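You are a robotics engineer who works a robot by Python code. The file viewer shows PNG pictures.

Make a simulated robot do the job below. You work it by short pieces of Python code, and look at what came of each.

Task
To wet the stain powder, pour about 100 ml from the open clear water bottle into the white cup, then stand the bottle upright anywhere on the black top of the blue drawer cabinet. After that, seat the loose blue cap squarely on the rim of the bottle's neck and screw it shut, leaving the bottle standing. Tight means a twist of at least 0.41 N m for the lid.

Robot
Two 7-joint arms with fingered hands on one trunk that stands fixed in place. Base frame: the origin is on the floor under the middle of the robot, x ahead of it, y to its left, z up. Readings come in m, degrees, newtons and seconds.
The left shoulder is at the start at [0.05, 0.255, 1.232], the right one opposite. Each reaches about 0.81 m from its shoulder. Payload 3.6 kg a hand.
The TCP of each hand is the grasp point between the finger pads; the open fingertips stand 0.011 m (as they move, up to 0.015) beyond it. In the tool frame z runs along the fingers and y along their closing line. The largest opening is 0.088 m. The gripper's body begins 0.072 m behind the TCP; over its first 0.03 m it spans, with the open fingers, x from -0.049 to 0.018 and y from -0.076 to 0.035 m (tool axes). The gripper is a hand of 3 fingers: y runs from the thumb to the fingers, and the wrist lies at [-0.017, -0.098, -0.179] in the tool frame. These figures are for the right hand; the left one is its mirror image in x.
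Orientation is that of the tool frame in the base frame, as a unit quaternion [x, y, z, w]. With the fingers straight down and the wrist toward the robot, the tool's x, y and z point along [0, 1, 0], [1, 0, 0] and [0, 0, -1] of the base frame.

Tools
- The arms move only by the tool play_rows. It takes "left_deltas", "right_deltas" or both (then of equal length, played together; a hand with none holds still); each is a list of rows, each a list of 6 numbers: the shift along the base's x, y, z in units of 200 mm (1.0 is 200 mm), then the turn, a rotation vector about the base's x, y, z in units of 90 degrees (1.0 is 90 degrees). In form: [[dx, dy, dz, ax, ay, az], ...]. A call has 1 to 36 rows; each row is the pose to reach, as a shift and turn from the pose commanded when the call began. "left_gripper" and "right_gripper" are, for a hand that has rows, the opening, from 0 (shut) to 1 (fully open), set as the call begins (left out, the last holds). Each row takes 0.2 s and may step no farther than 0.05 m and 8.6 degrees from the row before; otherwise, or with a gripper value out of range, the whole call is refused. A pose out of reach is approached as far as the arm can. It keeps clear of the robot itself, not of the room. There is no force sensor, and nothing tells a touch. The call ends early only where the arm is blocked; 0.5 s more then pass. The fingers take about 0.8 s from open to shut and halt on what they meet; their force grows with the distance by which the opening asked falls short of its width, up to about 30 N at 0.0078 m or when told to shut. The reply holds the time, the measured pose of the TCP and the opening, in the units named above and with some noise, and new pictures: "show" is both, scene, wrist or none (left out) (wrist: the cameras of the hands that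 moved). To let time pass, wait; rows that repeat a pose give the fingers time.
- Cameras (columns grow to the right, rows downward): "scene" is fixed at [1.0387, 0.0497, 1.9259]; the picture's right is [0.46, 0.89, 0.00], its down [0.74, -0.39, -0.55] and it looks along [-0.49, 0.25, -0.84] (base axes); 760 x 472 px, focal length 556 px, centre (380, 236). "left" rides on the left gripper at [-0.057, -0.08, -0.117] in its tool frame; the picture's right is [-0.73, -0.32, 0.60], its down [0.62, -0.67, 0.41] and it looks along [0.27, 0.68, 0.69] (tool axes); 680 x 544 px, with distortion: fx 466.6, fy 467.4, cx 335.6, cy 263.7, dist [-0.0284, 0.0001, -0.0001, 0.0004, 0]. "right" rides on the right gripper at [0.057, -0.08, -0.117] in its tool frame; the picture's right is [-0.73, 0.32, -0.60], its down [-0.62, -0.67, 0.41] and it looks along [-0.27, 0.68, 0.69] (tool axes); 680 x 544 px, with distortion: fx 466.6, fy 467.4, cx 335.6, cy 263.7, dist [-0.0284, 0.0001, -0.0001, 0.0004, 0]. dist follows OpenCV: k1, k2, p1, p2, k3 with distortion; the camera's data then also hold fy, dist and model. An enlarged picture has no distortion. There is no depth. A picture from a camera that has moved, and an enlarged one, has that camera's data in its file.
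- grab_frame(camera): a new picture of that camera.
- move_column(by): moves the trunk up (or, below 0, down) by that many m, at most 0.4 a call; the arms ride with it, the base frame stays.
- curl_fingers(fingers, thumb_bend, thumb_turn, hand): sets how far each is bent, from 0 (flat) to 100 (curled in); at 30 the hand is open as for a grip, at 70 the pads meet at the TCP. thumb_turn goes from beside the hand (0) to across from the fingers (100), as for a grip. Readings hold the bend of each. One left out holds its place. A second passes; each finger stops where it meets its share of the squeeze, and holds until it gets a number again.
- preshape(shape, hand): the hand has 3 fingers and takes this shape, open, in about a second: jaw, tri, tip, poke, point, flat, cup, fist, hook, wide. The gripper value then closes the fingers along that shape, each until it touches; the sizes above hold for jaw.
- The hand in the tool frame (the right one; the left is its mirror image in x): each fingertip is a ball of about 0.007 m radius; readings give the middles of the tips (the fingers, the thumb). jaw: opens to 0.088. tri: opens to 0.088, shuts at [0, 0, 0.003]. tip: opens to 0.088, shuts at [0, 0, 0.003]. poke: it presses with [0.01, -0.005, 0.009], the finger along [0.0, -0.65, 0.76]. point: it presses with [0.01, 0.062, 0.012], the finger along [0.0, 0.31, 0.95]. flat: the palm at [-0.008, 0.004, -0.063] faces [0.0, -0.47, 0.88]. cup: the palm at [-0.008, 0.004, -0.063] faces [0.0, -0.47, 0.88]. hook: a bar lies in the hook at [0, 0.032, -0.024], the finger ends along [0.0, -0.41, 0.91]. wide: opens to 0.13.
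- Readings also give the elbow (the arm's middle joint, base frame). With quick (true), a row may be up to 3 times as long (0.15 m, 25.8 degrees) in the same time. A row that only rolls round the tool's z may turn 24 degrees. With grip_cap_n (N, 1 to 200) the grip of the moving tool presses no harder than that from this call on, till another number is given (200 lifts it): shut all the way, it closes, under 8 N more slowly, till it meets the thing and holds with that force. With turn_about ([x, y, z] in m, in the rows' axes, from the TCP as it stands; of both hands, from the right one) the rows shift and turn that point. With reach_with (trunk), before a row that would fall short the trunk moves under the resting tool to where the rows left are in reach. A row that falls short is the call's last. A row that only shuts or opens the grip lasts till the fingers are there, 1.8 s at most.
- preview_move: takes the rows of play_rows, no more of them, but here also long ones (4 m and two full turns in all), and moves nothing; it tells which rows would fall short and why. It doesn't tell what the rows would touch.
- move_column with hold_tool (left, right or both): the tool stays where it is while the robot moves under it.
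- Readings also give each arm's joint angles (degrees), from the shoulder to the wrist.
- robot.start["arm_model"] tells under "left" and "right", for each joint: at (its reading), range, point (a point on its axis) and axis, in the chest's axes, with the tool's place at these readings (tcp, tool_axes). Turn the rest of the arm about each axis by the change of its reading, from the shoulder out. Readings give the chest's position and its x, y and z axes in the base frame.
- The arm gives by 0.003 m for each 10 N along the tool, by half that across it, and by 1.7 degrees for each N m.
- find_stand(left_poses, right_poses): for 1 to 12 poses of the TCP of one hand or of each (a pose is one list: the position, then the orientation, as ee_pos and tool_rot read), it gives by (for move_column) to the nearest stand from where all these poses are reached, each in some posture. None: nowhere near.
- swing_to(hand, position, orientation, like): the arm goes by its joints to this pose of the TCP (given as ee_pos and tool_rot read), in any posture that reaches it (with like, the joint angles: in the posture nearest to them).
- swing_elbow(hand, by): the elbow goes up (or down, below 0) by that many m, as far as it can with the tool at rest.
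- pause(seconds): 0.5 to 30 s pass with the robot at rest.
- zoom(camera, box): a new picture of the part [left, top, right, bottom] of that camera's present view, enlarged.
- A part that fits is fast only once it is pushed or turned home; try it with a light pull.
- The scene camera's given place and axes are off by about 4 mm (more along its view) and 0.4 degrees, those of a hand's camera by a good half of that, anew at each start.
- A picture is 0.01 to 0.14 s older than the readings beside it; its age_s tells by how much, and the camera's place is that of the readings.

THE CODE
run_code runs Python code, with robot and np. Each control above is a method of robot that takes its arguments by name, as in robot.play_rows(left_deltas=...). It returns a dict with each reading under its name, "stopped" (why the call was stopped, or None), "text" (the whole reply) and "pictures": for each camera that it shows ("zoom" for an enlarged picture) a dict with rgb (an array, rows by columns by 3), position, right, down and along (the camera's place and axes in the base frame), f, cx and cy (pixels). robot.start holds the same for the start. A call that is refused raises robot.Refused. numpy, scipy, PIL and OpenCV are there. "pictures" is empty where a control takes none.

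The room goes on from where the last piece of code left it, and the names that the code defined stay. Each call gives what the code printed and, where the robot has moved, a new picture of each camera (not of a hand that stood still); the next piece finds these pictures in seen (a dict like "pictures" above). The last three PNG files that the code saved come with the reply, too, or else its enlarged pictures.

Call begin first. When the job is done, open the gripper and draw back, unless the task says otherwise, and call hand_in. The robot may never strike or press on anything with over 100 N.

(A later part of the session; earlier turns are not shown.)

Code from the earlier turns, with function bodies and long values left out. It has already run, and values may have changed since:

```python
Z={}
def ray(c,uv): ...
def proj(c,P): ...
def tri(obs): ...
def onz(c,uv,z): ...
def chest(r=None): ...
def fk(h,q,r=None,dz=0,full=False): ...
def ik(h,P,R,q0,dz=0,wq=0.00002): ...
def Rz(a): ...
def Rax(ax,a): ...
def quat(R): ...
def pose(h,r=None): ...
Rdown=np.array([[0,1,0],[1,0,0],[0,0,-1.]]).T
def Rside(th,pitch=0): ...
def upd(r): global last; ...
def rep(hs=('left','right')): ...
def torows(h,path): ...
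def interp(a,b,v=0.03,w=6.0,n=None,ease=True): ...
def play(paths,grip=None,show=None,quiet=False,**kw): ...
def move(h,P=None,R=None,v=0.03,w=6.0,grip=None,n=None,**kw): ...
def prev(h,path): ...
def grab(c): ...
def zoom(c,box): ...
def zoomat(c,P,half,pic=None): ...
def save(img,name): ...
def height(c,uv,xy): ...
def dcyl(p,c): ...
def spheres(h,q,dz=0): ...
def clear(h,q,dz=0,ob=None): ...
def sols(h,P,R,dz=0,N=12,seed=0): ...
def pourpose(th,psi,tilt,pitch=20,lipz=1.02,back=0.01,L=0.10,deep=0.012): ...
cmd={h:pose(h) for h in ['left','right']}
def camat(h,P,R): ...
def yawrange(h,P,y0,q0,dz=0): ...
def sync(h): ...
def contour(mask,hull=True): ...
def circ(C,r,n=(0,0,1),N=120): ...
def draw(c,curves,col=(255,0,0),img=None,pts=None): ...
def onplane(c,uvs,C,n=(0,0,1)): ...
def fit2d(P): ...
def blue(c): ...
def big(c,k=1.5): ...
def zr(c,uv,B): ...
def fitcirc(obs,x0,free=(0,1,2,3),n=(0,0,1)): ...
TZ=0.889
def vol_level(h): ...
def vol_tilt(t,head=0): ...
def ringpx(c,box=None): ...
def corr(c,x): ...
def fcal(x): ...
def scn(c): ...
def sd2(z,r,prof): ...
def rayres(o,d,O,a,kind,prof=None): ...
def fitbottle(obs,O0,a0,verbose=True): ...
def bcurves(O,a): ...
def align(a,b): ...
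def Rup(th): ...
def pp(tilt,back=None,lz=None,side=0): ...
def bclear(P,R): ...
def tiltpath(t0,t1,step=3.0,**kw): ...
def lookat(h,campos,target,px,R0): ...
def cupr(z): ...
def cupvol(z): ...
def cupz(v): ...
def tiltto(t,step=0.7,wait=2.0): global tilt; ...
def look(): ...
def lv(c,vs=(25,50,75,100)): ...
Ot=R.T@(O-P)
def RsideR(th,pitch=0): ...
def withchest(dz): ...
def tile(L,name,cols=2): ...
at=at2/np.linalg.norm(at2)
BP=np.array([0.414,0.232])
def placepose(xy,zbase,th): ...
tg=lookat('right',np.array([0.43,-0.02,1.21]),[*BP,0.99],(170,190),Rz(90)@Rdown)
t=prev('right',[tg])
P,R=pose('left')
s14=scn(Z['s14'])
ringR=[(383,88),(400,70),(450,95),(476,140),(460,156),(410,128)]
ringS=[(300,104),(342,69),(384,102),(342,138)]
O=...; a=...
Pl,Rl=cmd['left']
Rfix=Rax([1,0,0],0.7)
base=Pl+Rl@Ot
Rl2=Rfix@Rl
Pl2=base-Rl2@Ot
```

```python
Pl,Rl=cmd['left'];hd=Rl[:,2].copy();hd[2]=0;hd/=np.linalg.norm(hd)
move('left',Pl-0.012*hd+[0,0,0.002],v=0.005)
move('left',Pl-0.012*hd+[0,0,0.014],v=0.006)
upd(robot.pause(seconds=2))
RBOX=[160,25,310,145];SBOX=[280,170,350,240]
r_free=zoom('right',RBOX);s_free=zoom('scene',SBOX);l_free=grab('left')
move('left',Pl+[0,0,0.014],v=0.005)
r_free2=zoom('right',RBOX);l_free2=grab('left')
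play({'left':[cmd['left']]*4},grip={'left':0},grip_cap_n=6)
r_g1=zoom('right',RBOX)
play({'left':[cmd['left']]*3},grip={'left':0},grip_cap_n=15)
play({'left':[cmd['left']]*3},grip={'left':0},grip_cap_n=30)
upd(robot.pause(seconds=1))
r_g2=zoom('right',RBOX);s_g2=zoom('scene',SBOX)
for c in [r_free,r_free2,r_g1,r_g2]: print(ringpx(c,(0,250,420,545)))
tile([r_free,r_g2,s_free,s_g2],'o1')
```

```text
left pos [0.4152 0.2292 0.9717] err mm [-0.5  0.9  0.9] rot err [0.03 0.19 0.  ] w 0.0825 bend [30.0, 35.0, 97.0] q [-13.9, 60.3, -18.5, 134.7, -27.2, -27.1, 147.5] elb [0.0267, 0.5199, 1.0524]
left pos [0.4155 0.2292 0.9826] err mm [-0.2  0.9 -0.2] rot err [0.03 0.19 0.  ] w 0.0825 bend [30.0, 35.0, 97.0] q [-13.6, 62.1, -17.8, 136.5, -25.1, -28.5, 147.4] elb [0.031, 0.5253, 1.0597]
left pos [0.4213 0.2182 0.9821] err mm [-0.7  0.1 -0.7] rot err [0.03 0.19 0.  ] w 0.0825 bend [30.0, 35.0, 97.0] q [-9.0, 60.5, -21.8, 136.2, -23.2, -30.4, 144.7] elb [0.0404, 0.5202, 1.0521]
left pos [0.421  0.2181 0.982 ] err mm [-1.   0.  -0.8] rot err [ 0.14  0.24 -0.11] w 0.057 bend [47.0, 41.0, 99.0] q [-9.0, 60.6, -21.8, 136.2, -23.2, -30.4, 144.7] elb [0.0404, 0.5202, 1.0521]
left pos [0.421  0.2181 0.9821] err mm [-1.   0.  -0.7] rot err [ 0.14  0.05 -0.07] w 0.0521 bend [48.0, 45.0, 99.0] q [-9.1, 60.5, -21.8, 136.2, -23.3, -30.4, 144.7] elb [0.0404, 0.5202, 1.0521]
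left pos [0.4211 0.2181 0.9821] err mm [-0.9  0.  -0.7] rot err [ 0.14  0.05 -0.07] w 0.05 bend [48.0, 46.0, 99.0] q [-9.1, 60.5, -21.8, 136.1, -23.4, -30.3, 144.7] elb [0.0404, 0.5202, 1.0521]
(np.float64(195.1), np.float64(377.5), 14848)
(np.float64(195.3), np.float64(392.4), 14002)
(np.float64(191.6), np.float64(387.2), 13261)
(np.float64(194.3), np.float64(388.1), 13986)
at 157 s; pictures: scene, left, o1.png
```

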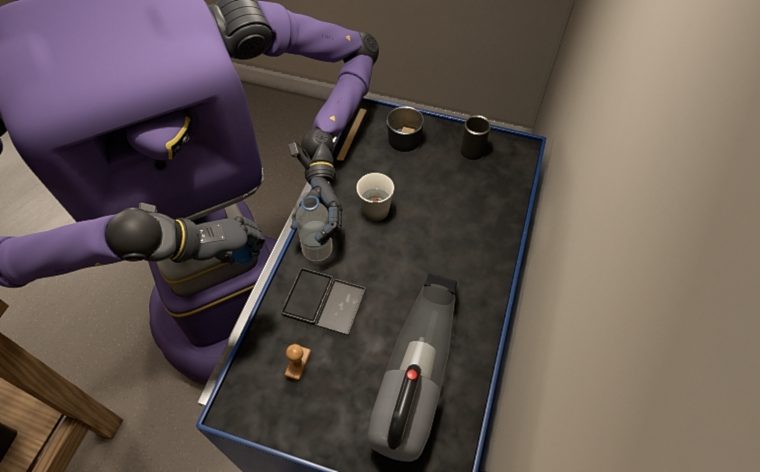

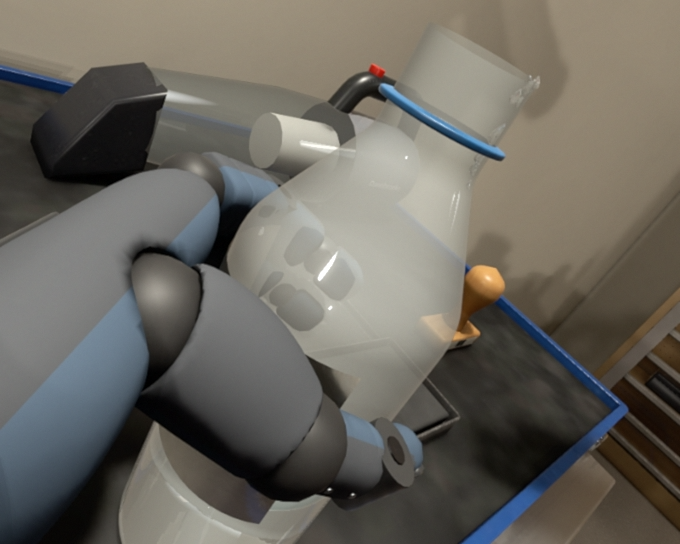

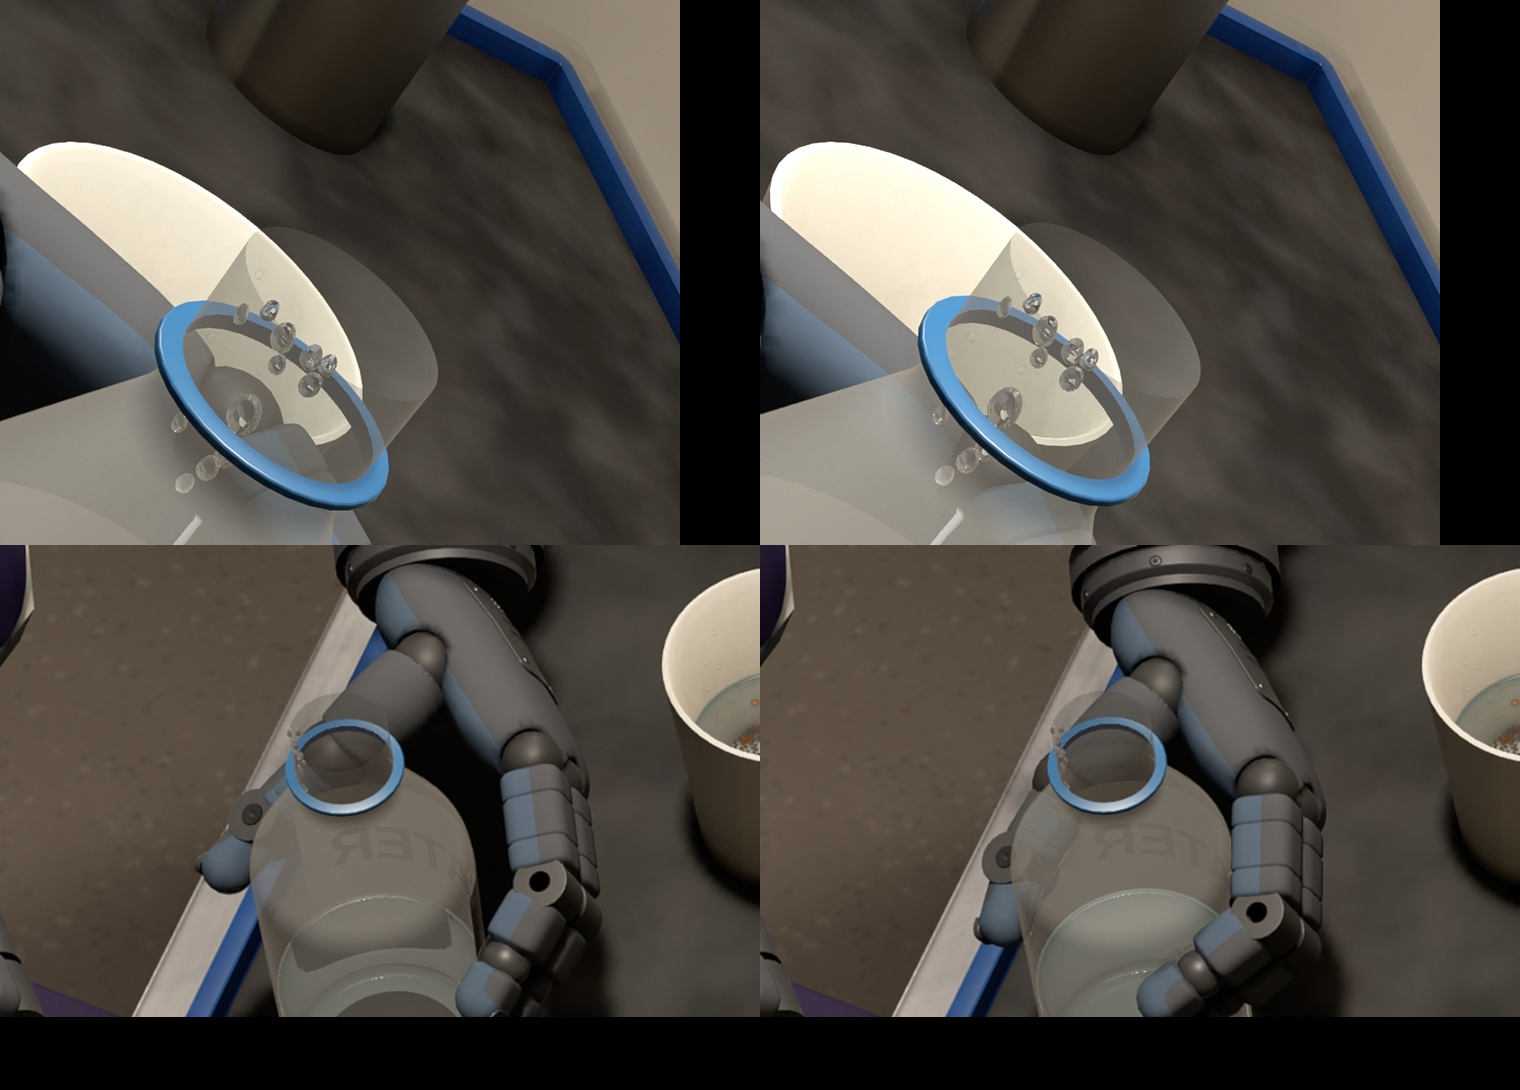

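```python
V16=seen['left']
rR=np.array([(918,345),(960,296),(1050,322),(1150,460),(1100,507),(985,452)])-[760,0]
rS=np.array([(1047,767),(1105,717),(1167,762),(1105,815)])-[760,545]
mR=np.array([(1040,222),(1010,250),(1120,255),(1185,315),(1200,365),(1170,398),(1070,355)])-[760,0]
print('ring',fitcirc([(r_g2,rR),(scn(s_g2),rS)],[*BP,1.062,0.017]))
for z in [1.060,1.062,1.064]: print(z,fit2d(onplane(r_g2,rR,[0,0,z])),fit2d(onplane(scn(s_g2),rS,[0,0,z])))
for z in [1.076,1.078,1.080]: print(z,fit2d(onplane(r_g2,mR,[0,0,z])))
print('ring L+R',tri([(V16,(442,122)),(r_g2,(274,402))]),'L+S',tri([(V16,(442,122)),(scn(s_g2),(347,221))]))
N=np.array([0.4145,0.2325])
for y0,y1 in [(110,20)]:
    pth=[(np.r_[N,1.12],Rz(90)@Rdown)]+[(np.r_[N,1.085],Rz(y)@Rdown) for y in list(range(90,y0+1,5))+list(range(y0,y1-1,-5))]
    print([90]+list(range(90,y0+1,5))+list(range(y0,y1-1,-5)));print(prev('right',pth))
```

```text
ring (array([0.4127, 0.2329, 1.0619, 0.0175]), 0.0008636334642077569)
1.06 (array([0.4118, 0.2364]), np.float64(0.017966203157947634), np.float64(0.0006806312135617314)) (array([0.4124, 0.2329]), np.float64(0.017252279805338003), np.float64(0.00016363815663370164))
1.062 (array([0.4121, 0.2329]), np.float64(0.017724721932716854), np.float64(0.0006714829445622437)) (array([0.4139, 0.2325]), np.float64(0.017212330975842946), np.float64(0.00016325924133140976))
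1.064 (array([0.4124, 0.2295]), np.float64(0.01748324070746871), np.float64(0.0006623346755627419)) (array([0.4153, 0.2321]), np.float64(0.017172382146352326), np.float64(0.0001628803260290978))
1.076 (array([0.4121, 0.2375]), np.float64(0.014689951152506635), np.float64(0.0006254316313094101))
1.078 (array([0.4124, 0.2336]), np.float64(0.014468716948407642), np.float64(0.0006160124802354695))
1.08 (array([0.4127, 0.2297]), np.float64(0.01424748274429827), np.float64(0.0006065933291615832))
ring L+R (array([0.4116, 0.2335, 1.06  ]), [0.0007374018909892529, 0.000737401890989101]) L+S (array([0.4121, 0.233 , 1.0593]), [4.025469262656999e-05, 4.025469262649833e-05])
[90, 90, 95, 100, 105, 110, 110, 105, 100, 95, 90, 85, 80, 75, 70, 65, 60, 55, 50, 45, 40, 35, 30, 25, 20]
every row is in reach
right fingertips at the last pose, as now bent (base frame): [[0.428, 0.248, 1.081], [0.435, 0.229, 1.081], [0.394, 0.225, 1.083]]
at 157 s; pictures: scene
```

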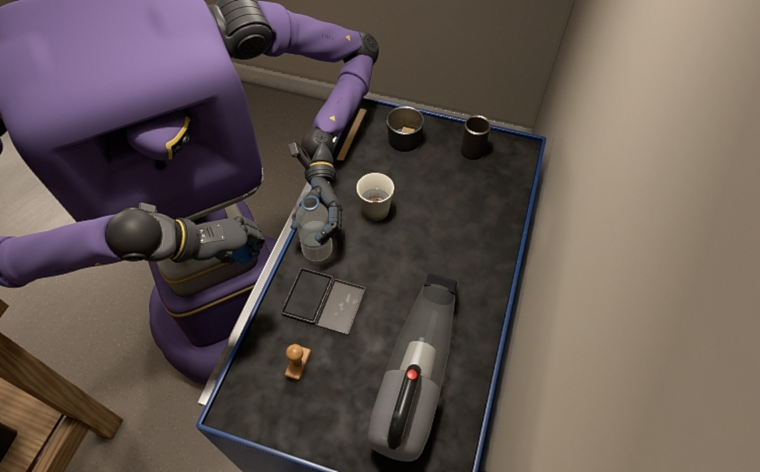

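```python
N=np.array([0.4125,0.233])
Y0=105
move('right',[0.45,0.16,1.135],Rz(98)@Rdown,v=0.02)
move('right',np.r_[N,1.13],Rz(Y0)@Rdown,v=0.015)
move('right',np.r_[N,1.108],v=0.008)
upd(robot.pause(seconds=0.5));rep()
CB2=[200,290,400,450]
def trio(name='o1',lb=[380,0,580,160]):
    r_=zoom('right',CB2);l_=zoom('left',lb);s_=zoom('scene',[275,160,345,225])
    save(r_,name+'r');save(l_,name+'l');save(s_,name+'s');return r_,l_,s_
T1=trio()
```

```text
right pos [0.4511 0.1596 1.1346] err mm [ 1.1 -0.4 -0.4] rot err [ 0.12 -0.11 -0.2 ] w 0.0235 bend [60.0, 59.0, 100.0] q [101.2, -5.9, -78.5, 64.8, 107.4, -69.0, -27.8] elb [0.3591, -0.1935, 1.2543]
right pos [0.4132 0.2334 1.1314] err mm [0.7 0.4 1.4] rot err [-0.14  0.21 -0.3 ] w 0.0231 bend [60.0, 60.0, 100.0] q [104.1, -20.3, -83.2, 49.8, 115.5, -67.7, -36.4] elb [0.3327, -0.1188, 1.2705]
right pos [0.4118 0.2328 1.1091] err mm [-0.7 -0.2  1.1] rot err [-0.14  0.21  0.29] w 0.0231 bend [60.0, 60.0, 100.0] q [101.5, -19.8, -84.2, 51.5, 114.0, -66.1, -36.7] elb [0.335, -0.1213, 1.2533]
left pos [0.4214 0.2183 0.9821] err mm [-0.6  0.2 -0.7] rot err [ 0.14  0.05 -0.07] w 0.049 bend [48.0, 47.0, 100.0] q [-9.4, 59.2, -21.4, 135.4, -22.6, -29.6, 143.0] elb [0.0361, 0.5176, 1.0491]
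right pos [0.4118 0.2328 1.1092] err mm [-0.7 -0.2  1.2] rot err [-0.16  0.33  0.29] w 0.0231 bend [60.0, 60.0, 100.0] q [101.5, -19.8, -84.2, 51.5, 114.0, -66.1, -36.7] elb [0.335, -0.1213, 1.2533]
at 163 s; pictures: scene, right, o1r.png, o1l.png, o1s.png
```

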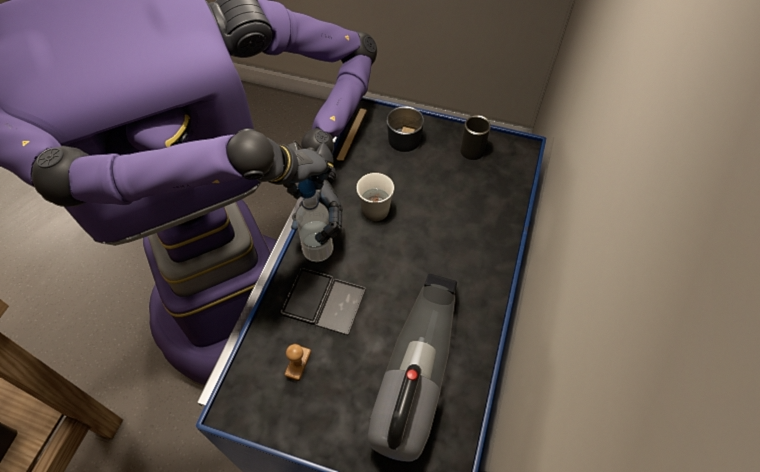

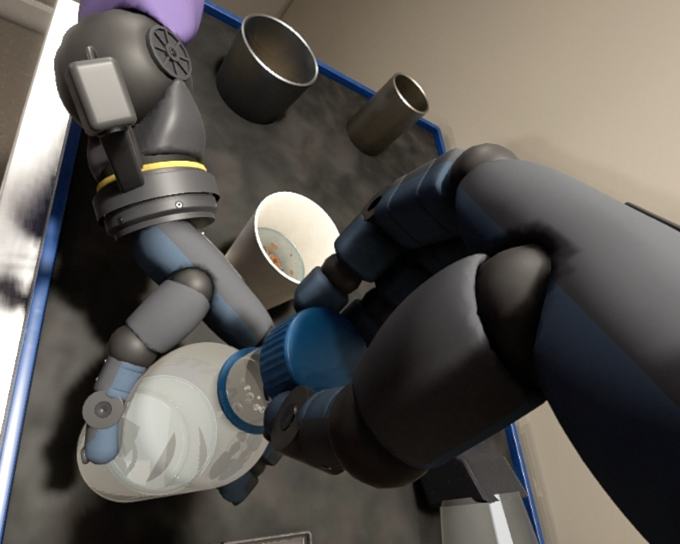

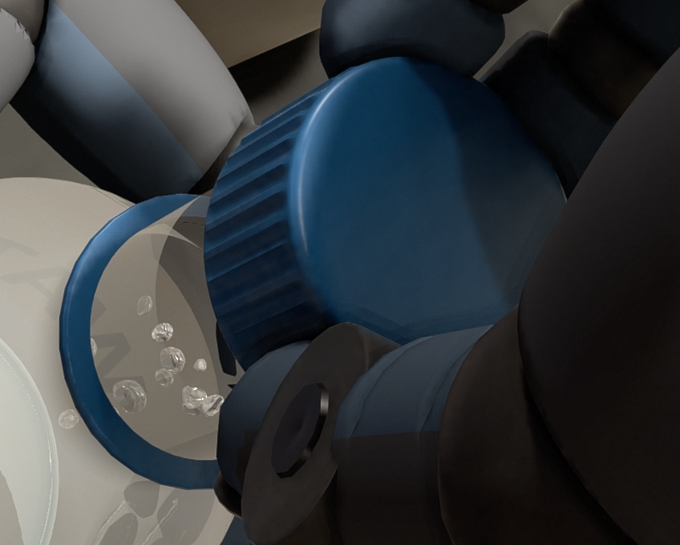

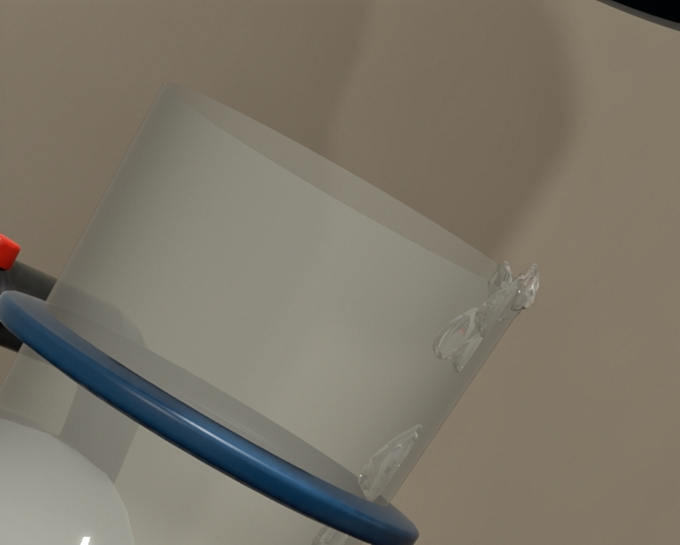

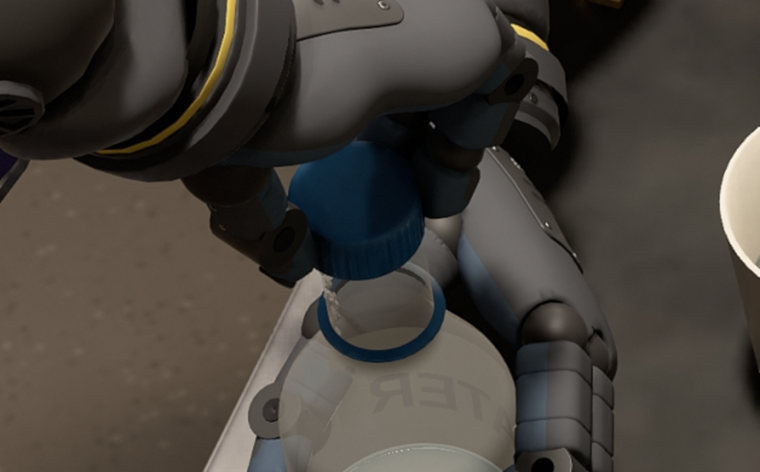

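```python
r_,l_,s_=T1;s_=scn(s_)
ring_r=[(190,194),(120,213),(75,270),(59,340),(75,415),(125,468),(200,490)]
ring_s=[(317,313),(335,348),(380,364),(425,348),(446,306),(430,274)]
capb_r=[(225,165),(210,200),(204,255),(215,320),(240,368)]
capb_s=[(325,273),(355,280),(390,272),(415,254),(425,225)]
capt_r=[(400,57),(340,80),(302,130),(288,200),(300,275),(470,75),(530,135),(565,198)]
capt_s=[(287,190),(305,158),(360,140),(400,157),(418,190)]
print('ring',fitcirc([(r_,ring_r),(s_,ring_s)],[*N,1.061,0.0172],free=(0,1,2)))
print('cap bottom',fitcirc([(r_,capb_r),(s_,capb_s)],[*N,1.096,0.0166],free=(0,1,2)))
print('cap top',fitcirc([(r_,capt_r),(s_,capt_s)],[*N,1.112,0.0166],free=(0,1,2)))
move('right',np.r_[N,1.096],v=0.004)
T2=trio()
```

```text
ring (array([0.4133, 0.2329, 1.0607, 0.0172]), 0.00022552567615772851)
cap bottom (array([0.4124, 0.2309, 1.0965, 0.0166]), 0.00015930083178400197)
cap top (array([0.4126, 0.2302, 1.1124, 0.0166]), 0.00020240524757887527)
right pos [0.4126 0.2347 1.0967] err mm [0.1 1.7 0.7] rot err [-0.16  0.33  0.29] w 0.0231 bend [60.0, 60.0, 100.0] q [102.8, -19.8, -88.2, 51.5, 118.1, -63.6, -37.9] elb [0.3356, -0.1206, 1.255]
at 164 s; pictures: scene, right, o1r.png, o1l.png, o1s.png
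```

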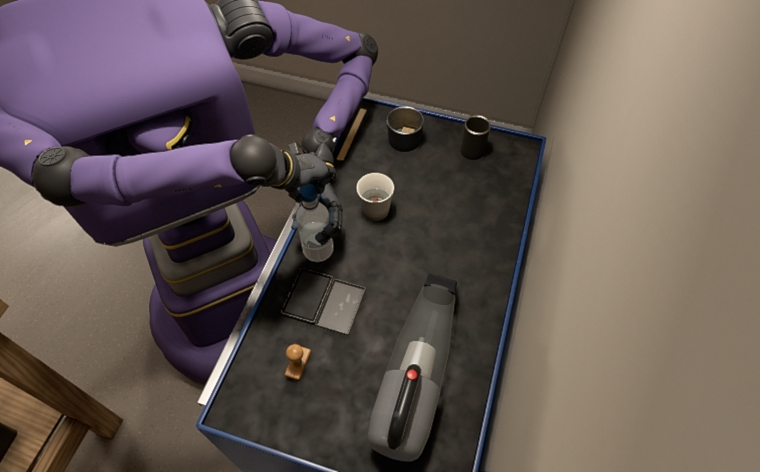

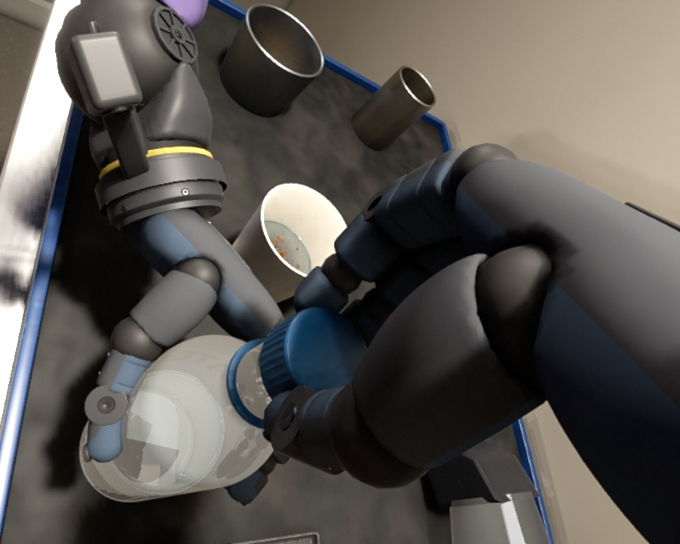

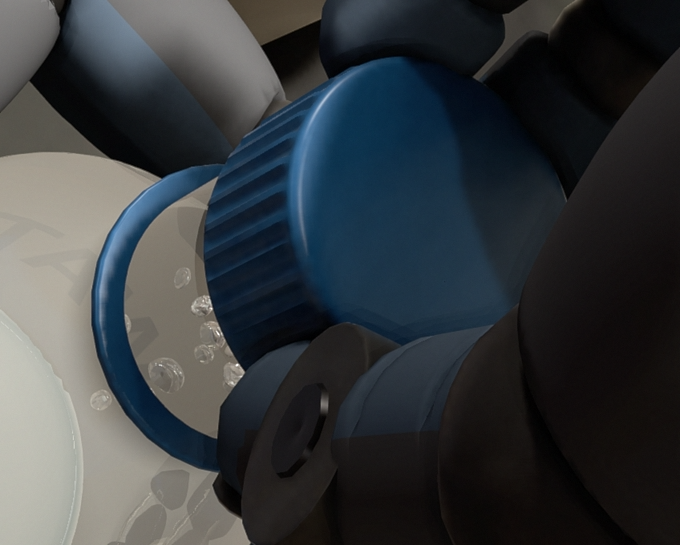

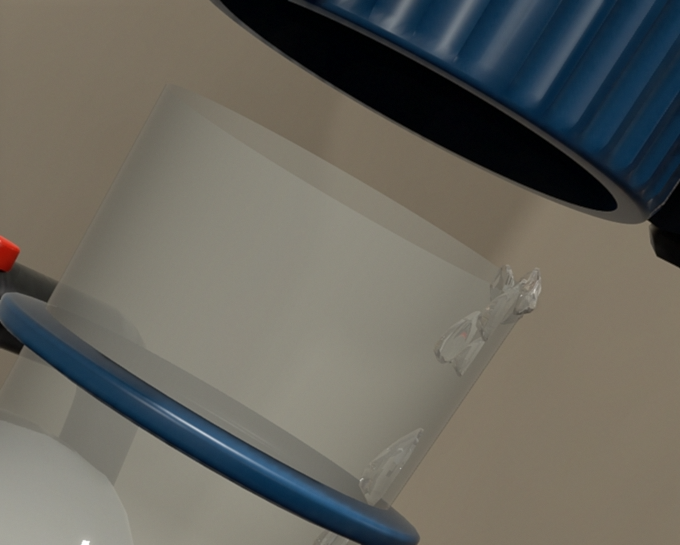

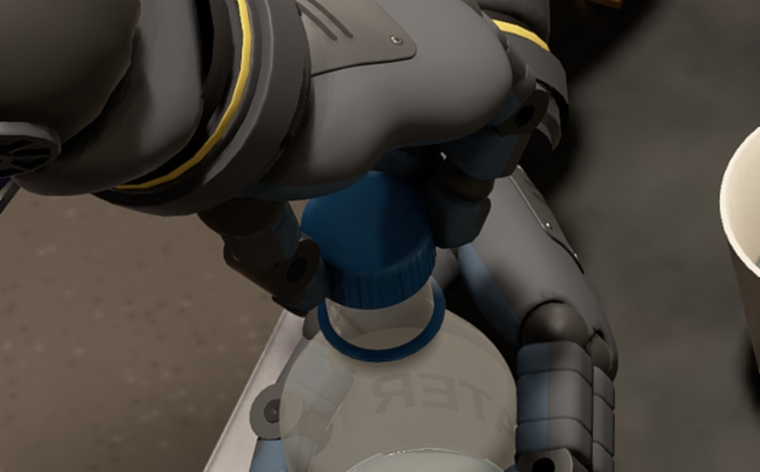

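```python
r_,l_,s_=T2;s_=scn(s_)
ring_r=[(215,163),(150,186),(108,240),(92,315),(108,395),(155,450),(215,471)]
capb_s=[(335,302),(365,310),(400,303),(425,284),(436,255)]
capt_s=[(300,222),(318,190),(370,171),(412,188),(430,220)]
def raydist_circle(c,uv,C,r,n=(0,0,1)):
    o,d=ray(c,uv);P=circ(C,r,n,721)-o
    dd=np.linalg.norm(np.cross(P,d),axis=1);i=dd.argmin()
    return dd[i]
print('ring',fitcirc([(r_,ring_r),(s_,ring_s)],[*N,1.061,0.0172],free=(0,1,2)))
print('cap bottom',fitcirc([(r_,capb_r),(s_,capb_s)],[*N,1.084,0.0166],free=(0,1,2)))
print('cap top',fitcirc([(r_,capt_r),(s_,capt_s)],[*N,1.10,0.0166],free=(0,1,2)))
# left camera: lateral offset of tangent rays
def lat(c,uv,xy):
    o,d=ray(c,uv);t=((xy-o[:2])@d[:2])/(d[:2]@d[:2]);p=o+t*d
    dd=d[:2]/np.linalg.norm(d[:2]);w=p[:2]-xy
    return round(p[2],4),round(float(dd[0]*w[1]-dd[1]*w[0]),4)
NL=np.array([0.412,0.2332])
print('neck L',[lat(l_,uv,NL) for uv in [(166,86),(50,303)]],'neck R',[lat(l_,uv,NL) for uv in [(528,308),(394,500)]],'ring R',lat(l_,(420,540),NL),'cap R',[lat(l_,uv,NL) for uv in [(649,216),(678,178)]],'inner R',lat(l_,(618,206),NL))
o=l_['position'];print('left cam heading',np.degrees(np.arctan2(*(NL-o[:2])[::-1])),np.linalg.norm(NL-o[:2]))
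Cc=np.array([*NL,1.0835])
save(draw(big(l_),[circ(Cc,0.0166),circ([*NL,1.0765],0.0138),circ([*NL,1.060],0.017)]),'o2')
```

```text
ring (array([0.4129, 0.2329, 1.0601, 0.0172]), 0.0002990215729408444)
cap bottom (array([0.4131, 0.2324, 1.0836, 0.0166]), 0.00016407461236532376)
cap top (array([0.4133, 0.2319, 1.0991, 0.0166]), 0.000242079964207241)
neck L [(np.float64(1.0753), 0.0124), (np.float64(1.0609), 0.0123)] neck R [(np.float64(1.0748), -0.0144), (np.float64(1.0612), -0.0143)] ring R (np.float64(1.0599), -0.0172) cap R [(np.float64(1.0821), -0.0173), (np.float64(1.0845), -0.0174)] inner R (np.float64(1.0818), -0.0154)
left cam heading -9.889832160852267 0.11236983581014966
at 164 s; pictures: o2.png
```

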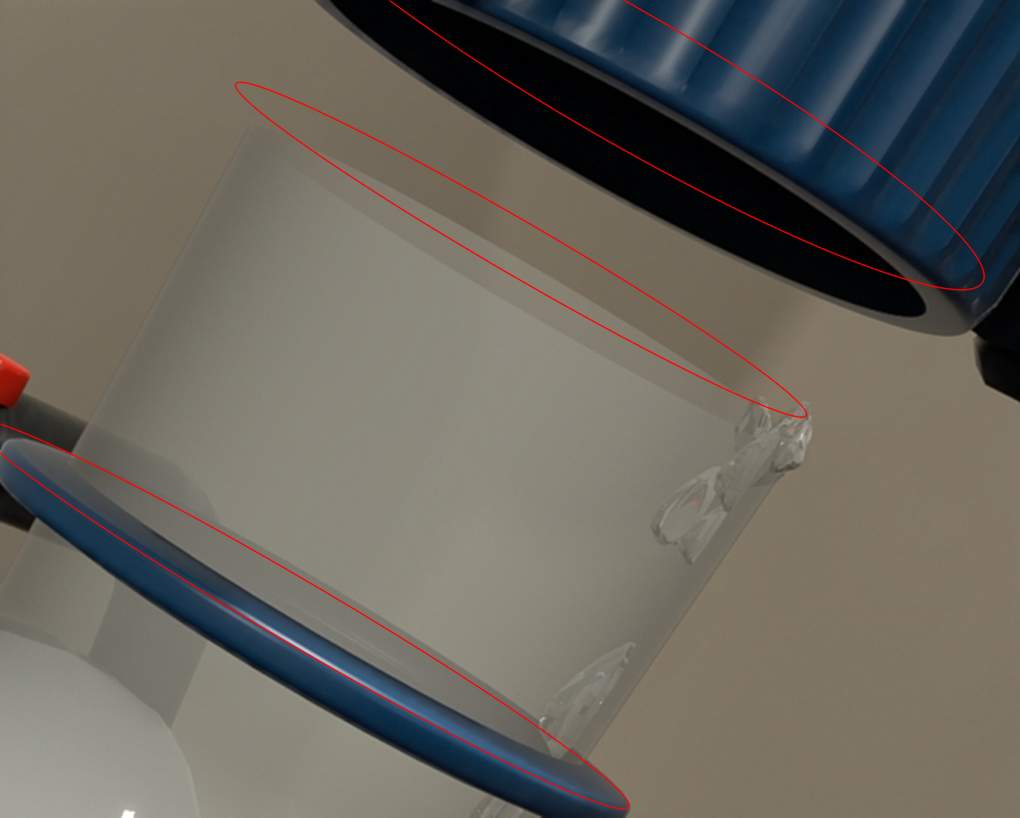

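```python
LB=[365,0,590,180]
L=[];Rr=[]
for z in [1.092,1.089,1.086,1.083]:
    move('right',np.r_[N,z],n=3)
    L.append(zoom('left',LB));Rr.append(zoom('right',CB2))
tile(L,'o1');tile(Rr,'o2');rep(['left'])
```

```text
right pos [0.4131 0.2333 1.093 ] err mm [0.6 0.3 1. ] rot err [-0.16  0.33  0.29] w 0.0231 bend [60.0, 60.0, 100.0] q [102.3, -19.6, -88.4, 52.0, 117.7, -63.2, -37.8] elb [0.3351, -0.1203, 1.2565]
right pos [0.4133 0.2314 1.0906] err mm [ 0.8 -1.6  1.6] rot err [-0.03  0.23  0.29] w 0.0235 bend [60.0, 60.0, 100.0] q [102.0, -19.3, -88.5, 52.7, 117.4, -62.8, -37.6] elb [0.3371, -0.1234, 1.2508]
right pos [0.4112 0.2335 1.0891] err mm [-1.3  0.5  3.1] rot err [-0.03  0.23  0.17] w 0.024 bend [61.0, 60.0, 100.0] q [101.8, -19.3, -88.5, 52.7, 117.3, -62.6, -37.6] elb [0.3364, -0.1243, 1.2484]
right pos [0.4114 0.2327 1.0888] err mm [-1.1 -0.3  5.8] rot err [0.3  0.39 0.06] w 0.0248 bend [61.0, 60.0, 100.0] q [101.5, -19.3, -88.5, 52.8, 117.2, -62.4, -37.7] elb [0.3377, -0.1241, 1.2482]
left pos [0.4214 0.2182 0.9821] err mm [-0.6  0.1 -0.7] rot err [ 0.2   0.02 -0.15] w 0.0485 bend [48.0, 48.0, 100.0] q [-9.2, 59.7, -21.3, 135.9, -22.3, -30.0, 143.1] elb [0.039, 0.5164, 1.049]
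at 168 s; pictures: scene, right, o1.png, o2.png
```

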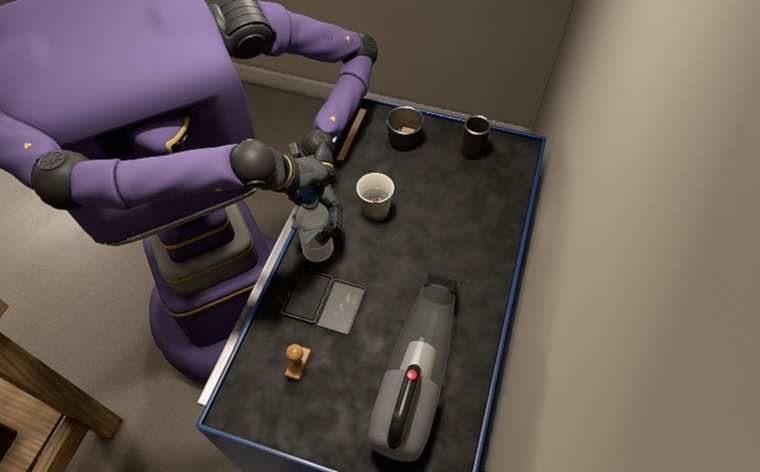

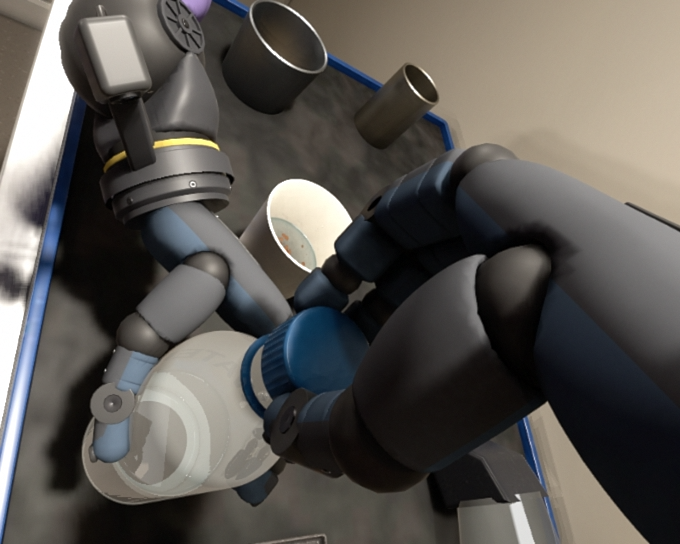

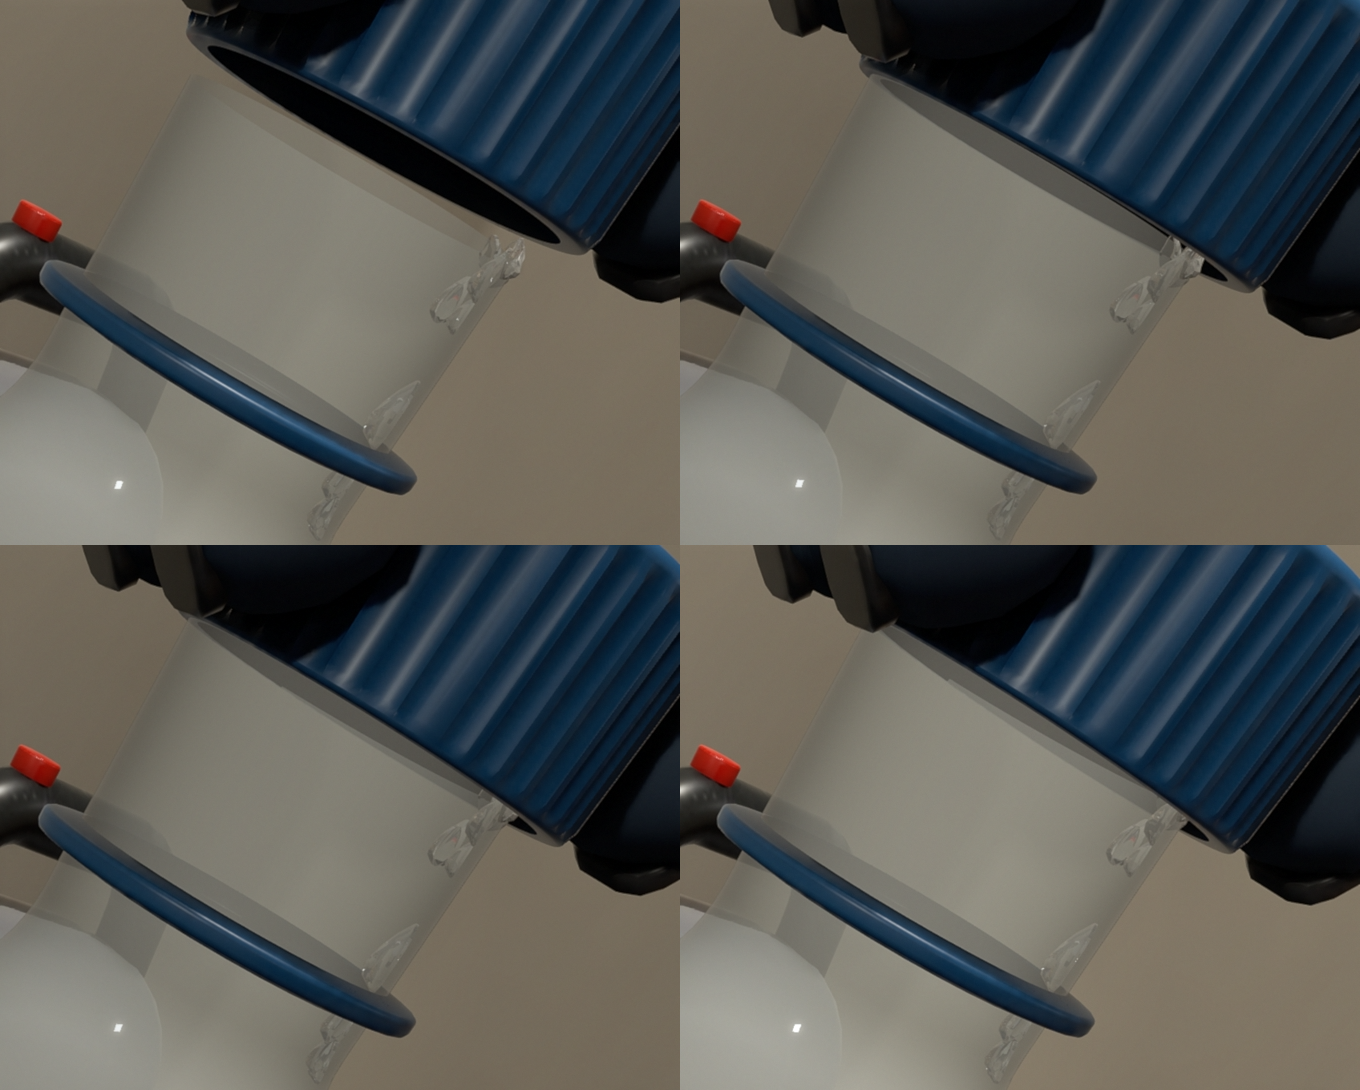

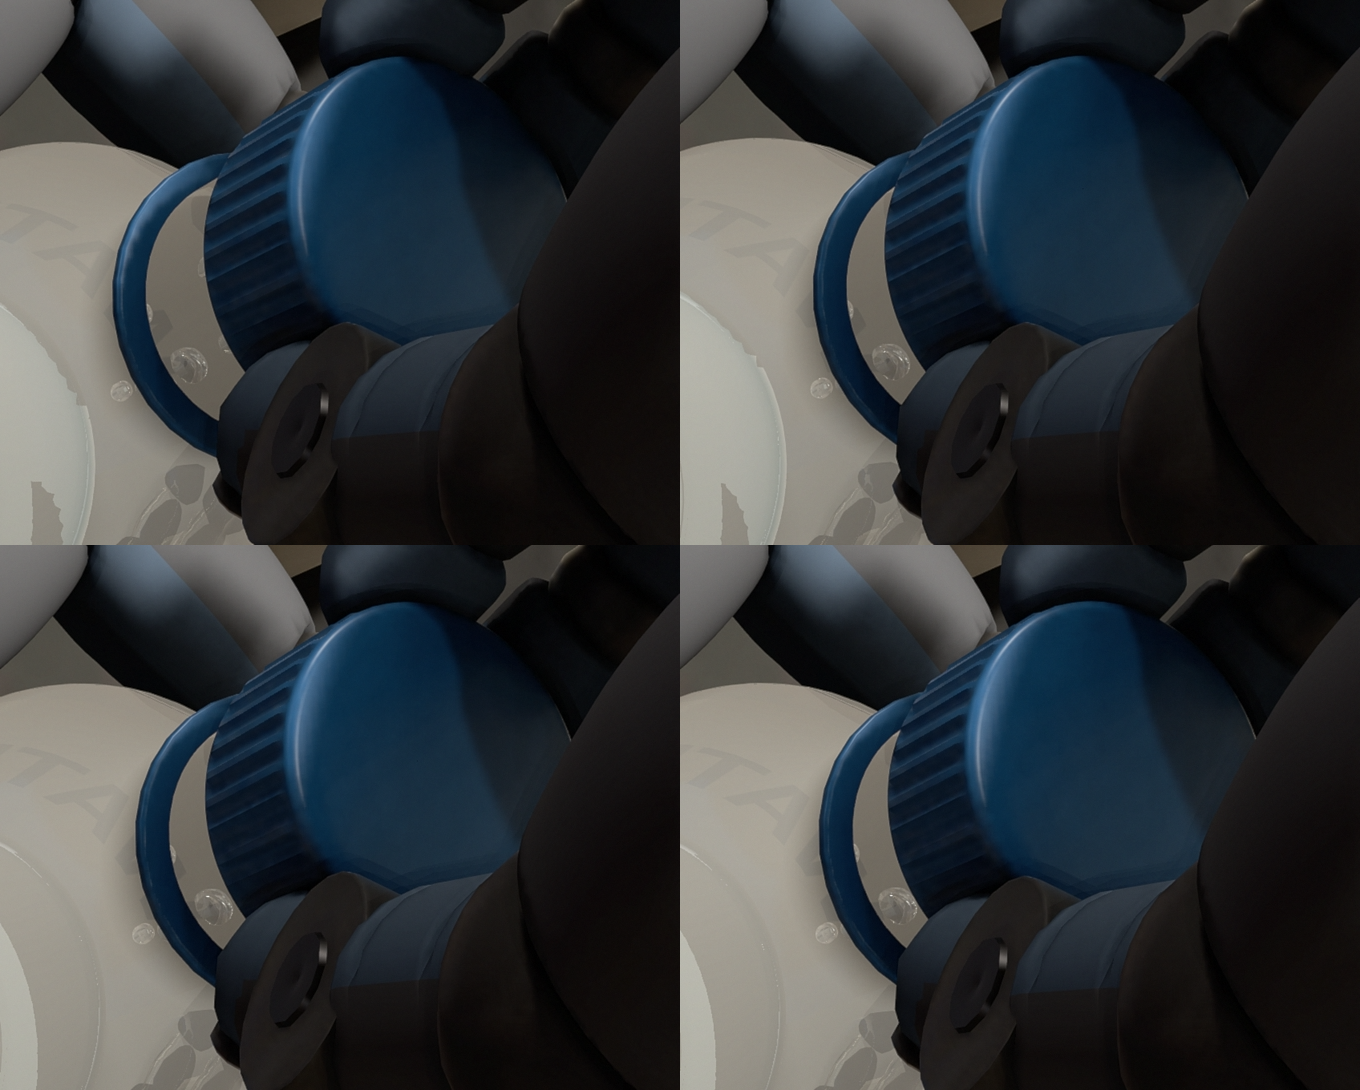

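```python
def servo(h,target,tol=0.0005,it=5,axes=(0,1,2),gain=0.8):
    target=np.array(target,float)
    for i in range(it):
        e=target-pose(h)[0];m=np.zeros(3);m[list(axes)]=1;e*=m
        if np.abs(e).max()<tol: break
        move(h,cmd[h][0]+gain*e,n=2,quiet=True)
    rep([h])
NT=np.array([0.4124,0.2346])
move('right',np.r_[NT,1.092],n=3)
servo('right',np.r_[NT,1.0915])
L=[zoom('left',LB)];Rr=[zoom('right',CB2)]
move('right',cmd['right'][0]+[0,0,-0.002],n=2)
servo('right',np.r_[NT,1.0895],axes=(0,1))
L.append(zoom('left',LB));Rr.append(zoom('right',CB2))
for i in range(2):
    move('right',cmd['right'][0]+[0,0,-0.0015],n=2)
    L.append(zoom('left',LB));Rr.append(zoom('right',CB2))
tile(L,'o1');tile(Rr,'o2');print(cmd['right'][0])
```

```text
right pos [0.4114 0.2335 1.0929] err mm [-1.  -1.1  0.9] rot err [-0.27  0.31  0.17] w 0.0244 bend [61.0, 60.0, 100.0] q [102.1, -19.7, -88.0, 52.1, 117.1, -63.3, -37.6] elb [0.3356, -0.1218, 1.2525]
right pos [0.4128 0.2348 1.0896] err mm [-0.5 -0.5 -1.4] rot err [-0.14  0.21  0.29] w 0.0244 bend [61.0, 60.0, 100.0] q [101.8, -20.1, -87.9, 51.3, 117.0, -63.5, -37.9] elb [0.3336, -0.1197, 1.2492]
right pos [0.4131 0.2352 1.0891] err mm [-0.2 -0.1  0.1] rot err [-0.13  0.1   0.29] w 0.0244 bend [61.0, 60.0, 100.0] q [101.6, -20.3, -87.9, 51.0, 116.9, -63.5, -38.1] elb [0.3333, -0.1198, 1.251]
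right pos [0.4132 0.2342 1.0888] err mm [ 1.3 -0.5 -0.2] rot err [-0.13  0.1   0.29] w 0.0244 bend [61.0, 60.0, 100.0] q [101.6, -19.8, -87.9, 52.0, 116.7, -63.2, -37.7] elb [0.3363, -0.1221, 1.252]
right pos [0.4126 0.2345 1.0872] err mm [ 0.7 -0.2 -0.3] rot err [-0.04  0.34  0.06] w 0.0244 bend [61.0, 60.0, 100.0] q [101.4, -19.7, -88.0, 52.2, 116.5, -63.1, -37.6] elb [0.3389, -0.1181, 1.2482]
right pos [0.4131 0.2344 1.0866] err mm [ 1.2 -0.3  0.6] rot err [-0.16  0.33  0.17] w 0.0244 bend [61.0, 60.0, 100.0] q [101.2, -19.6, -88.1, 52.3, 116.4, -62.9, -37.6] elb [0.3382, -0.1225, 1.2485]
[0.4119 0.2347 1.086 ]
at 177 s; pictures: scene, o1.png, o2.png
```

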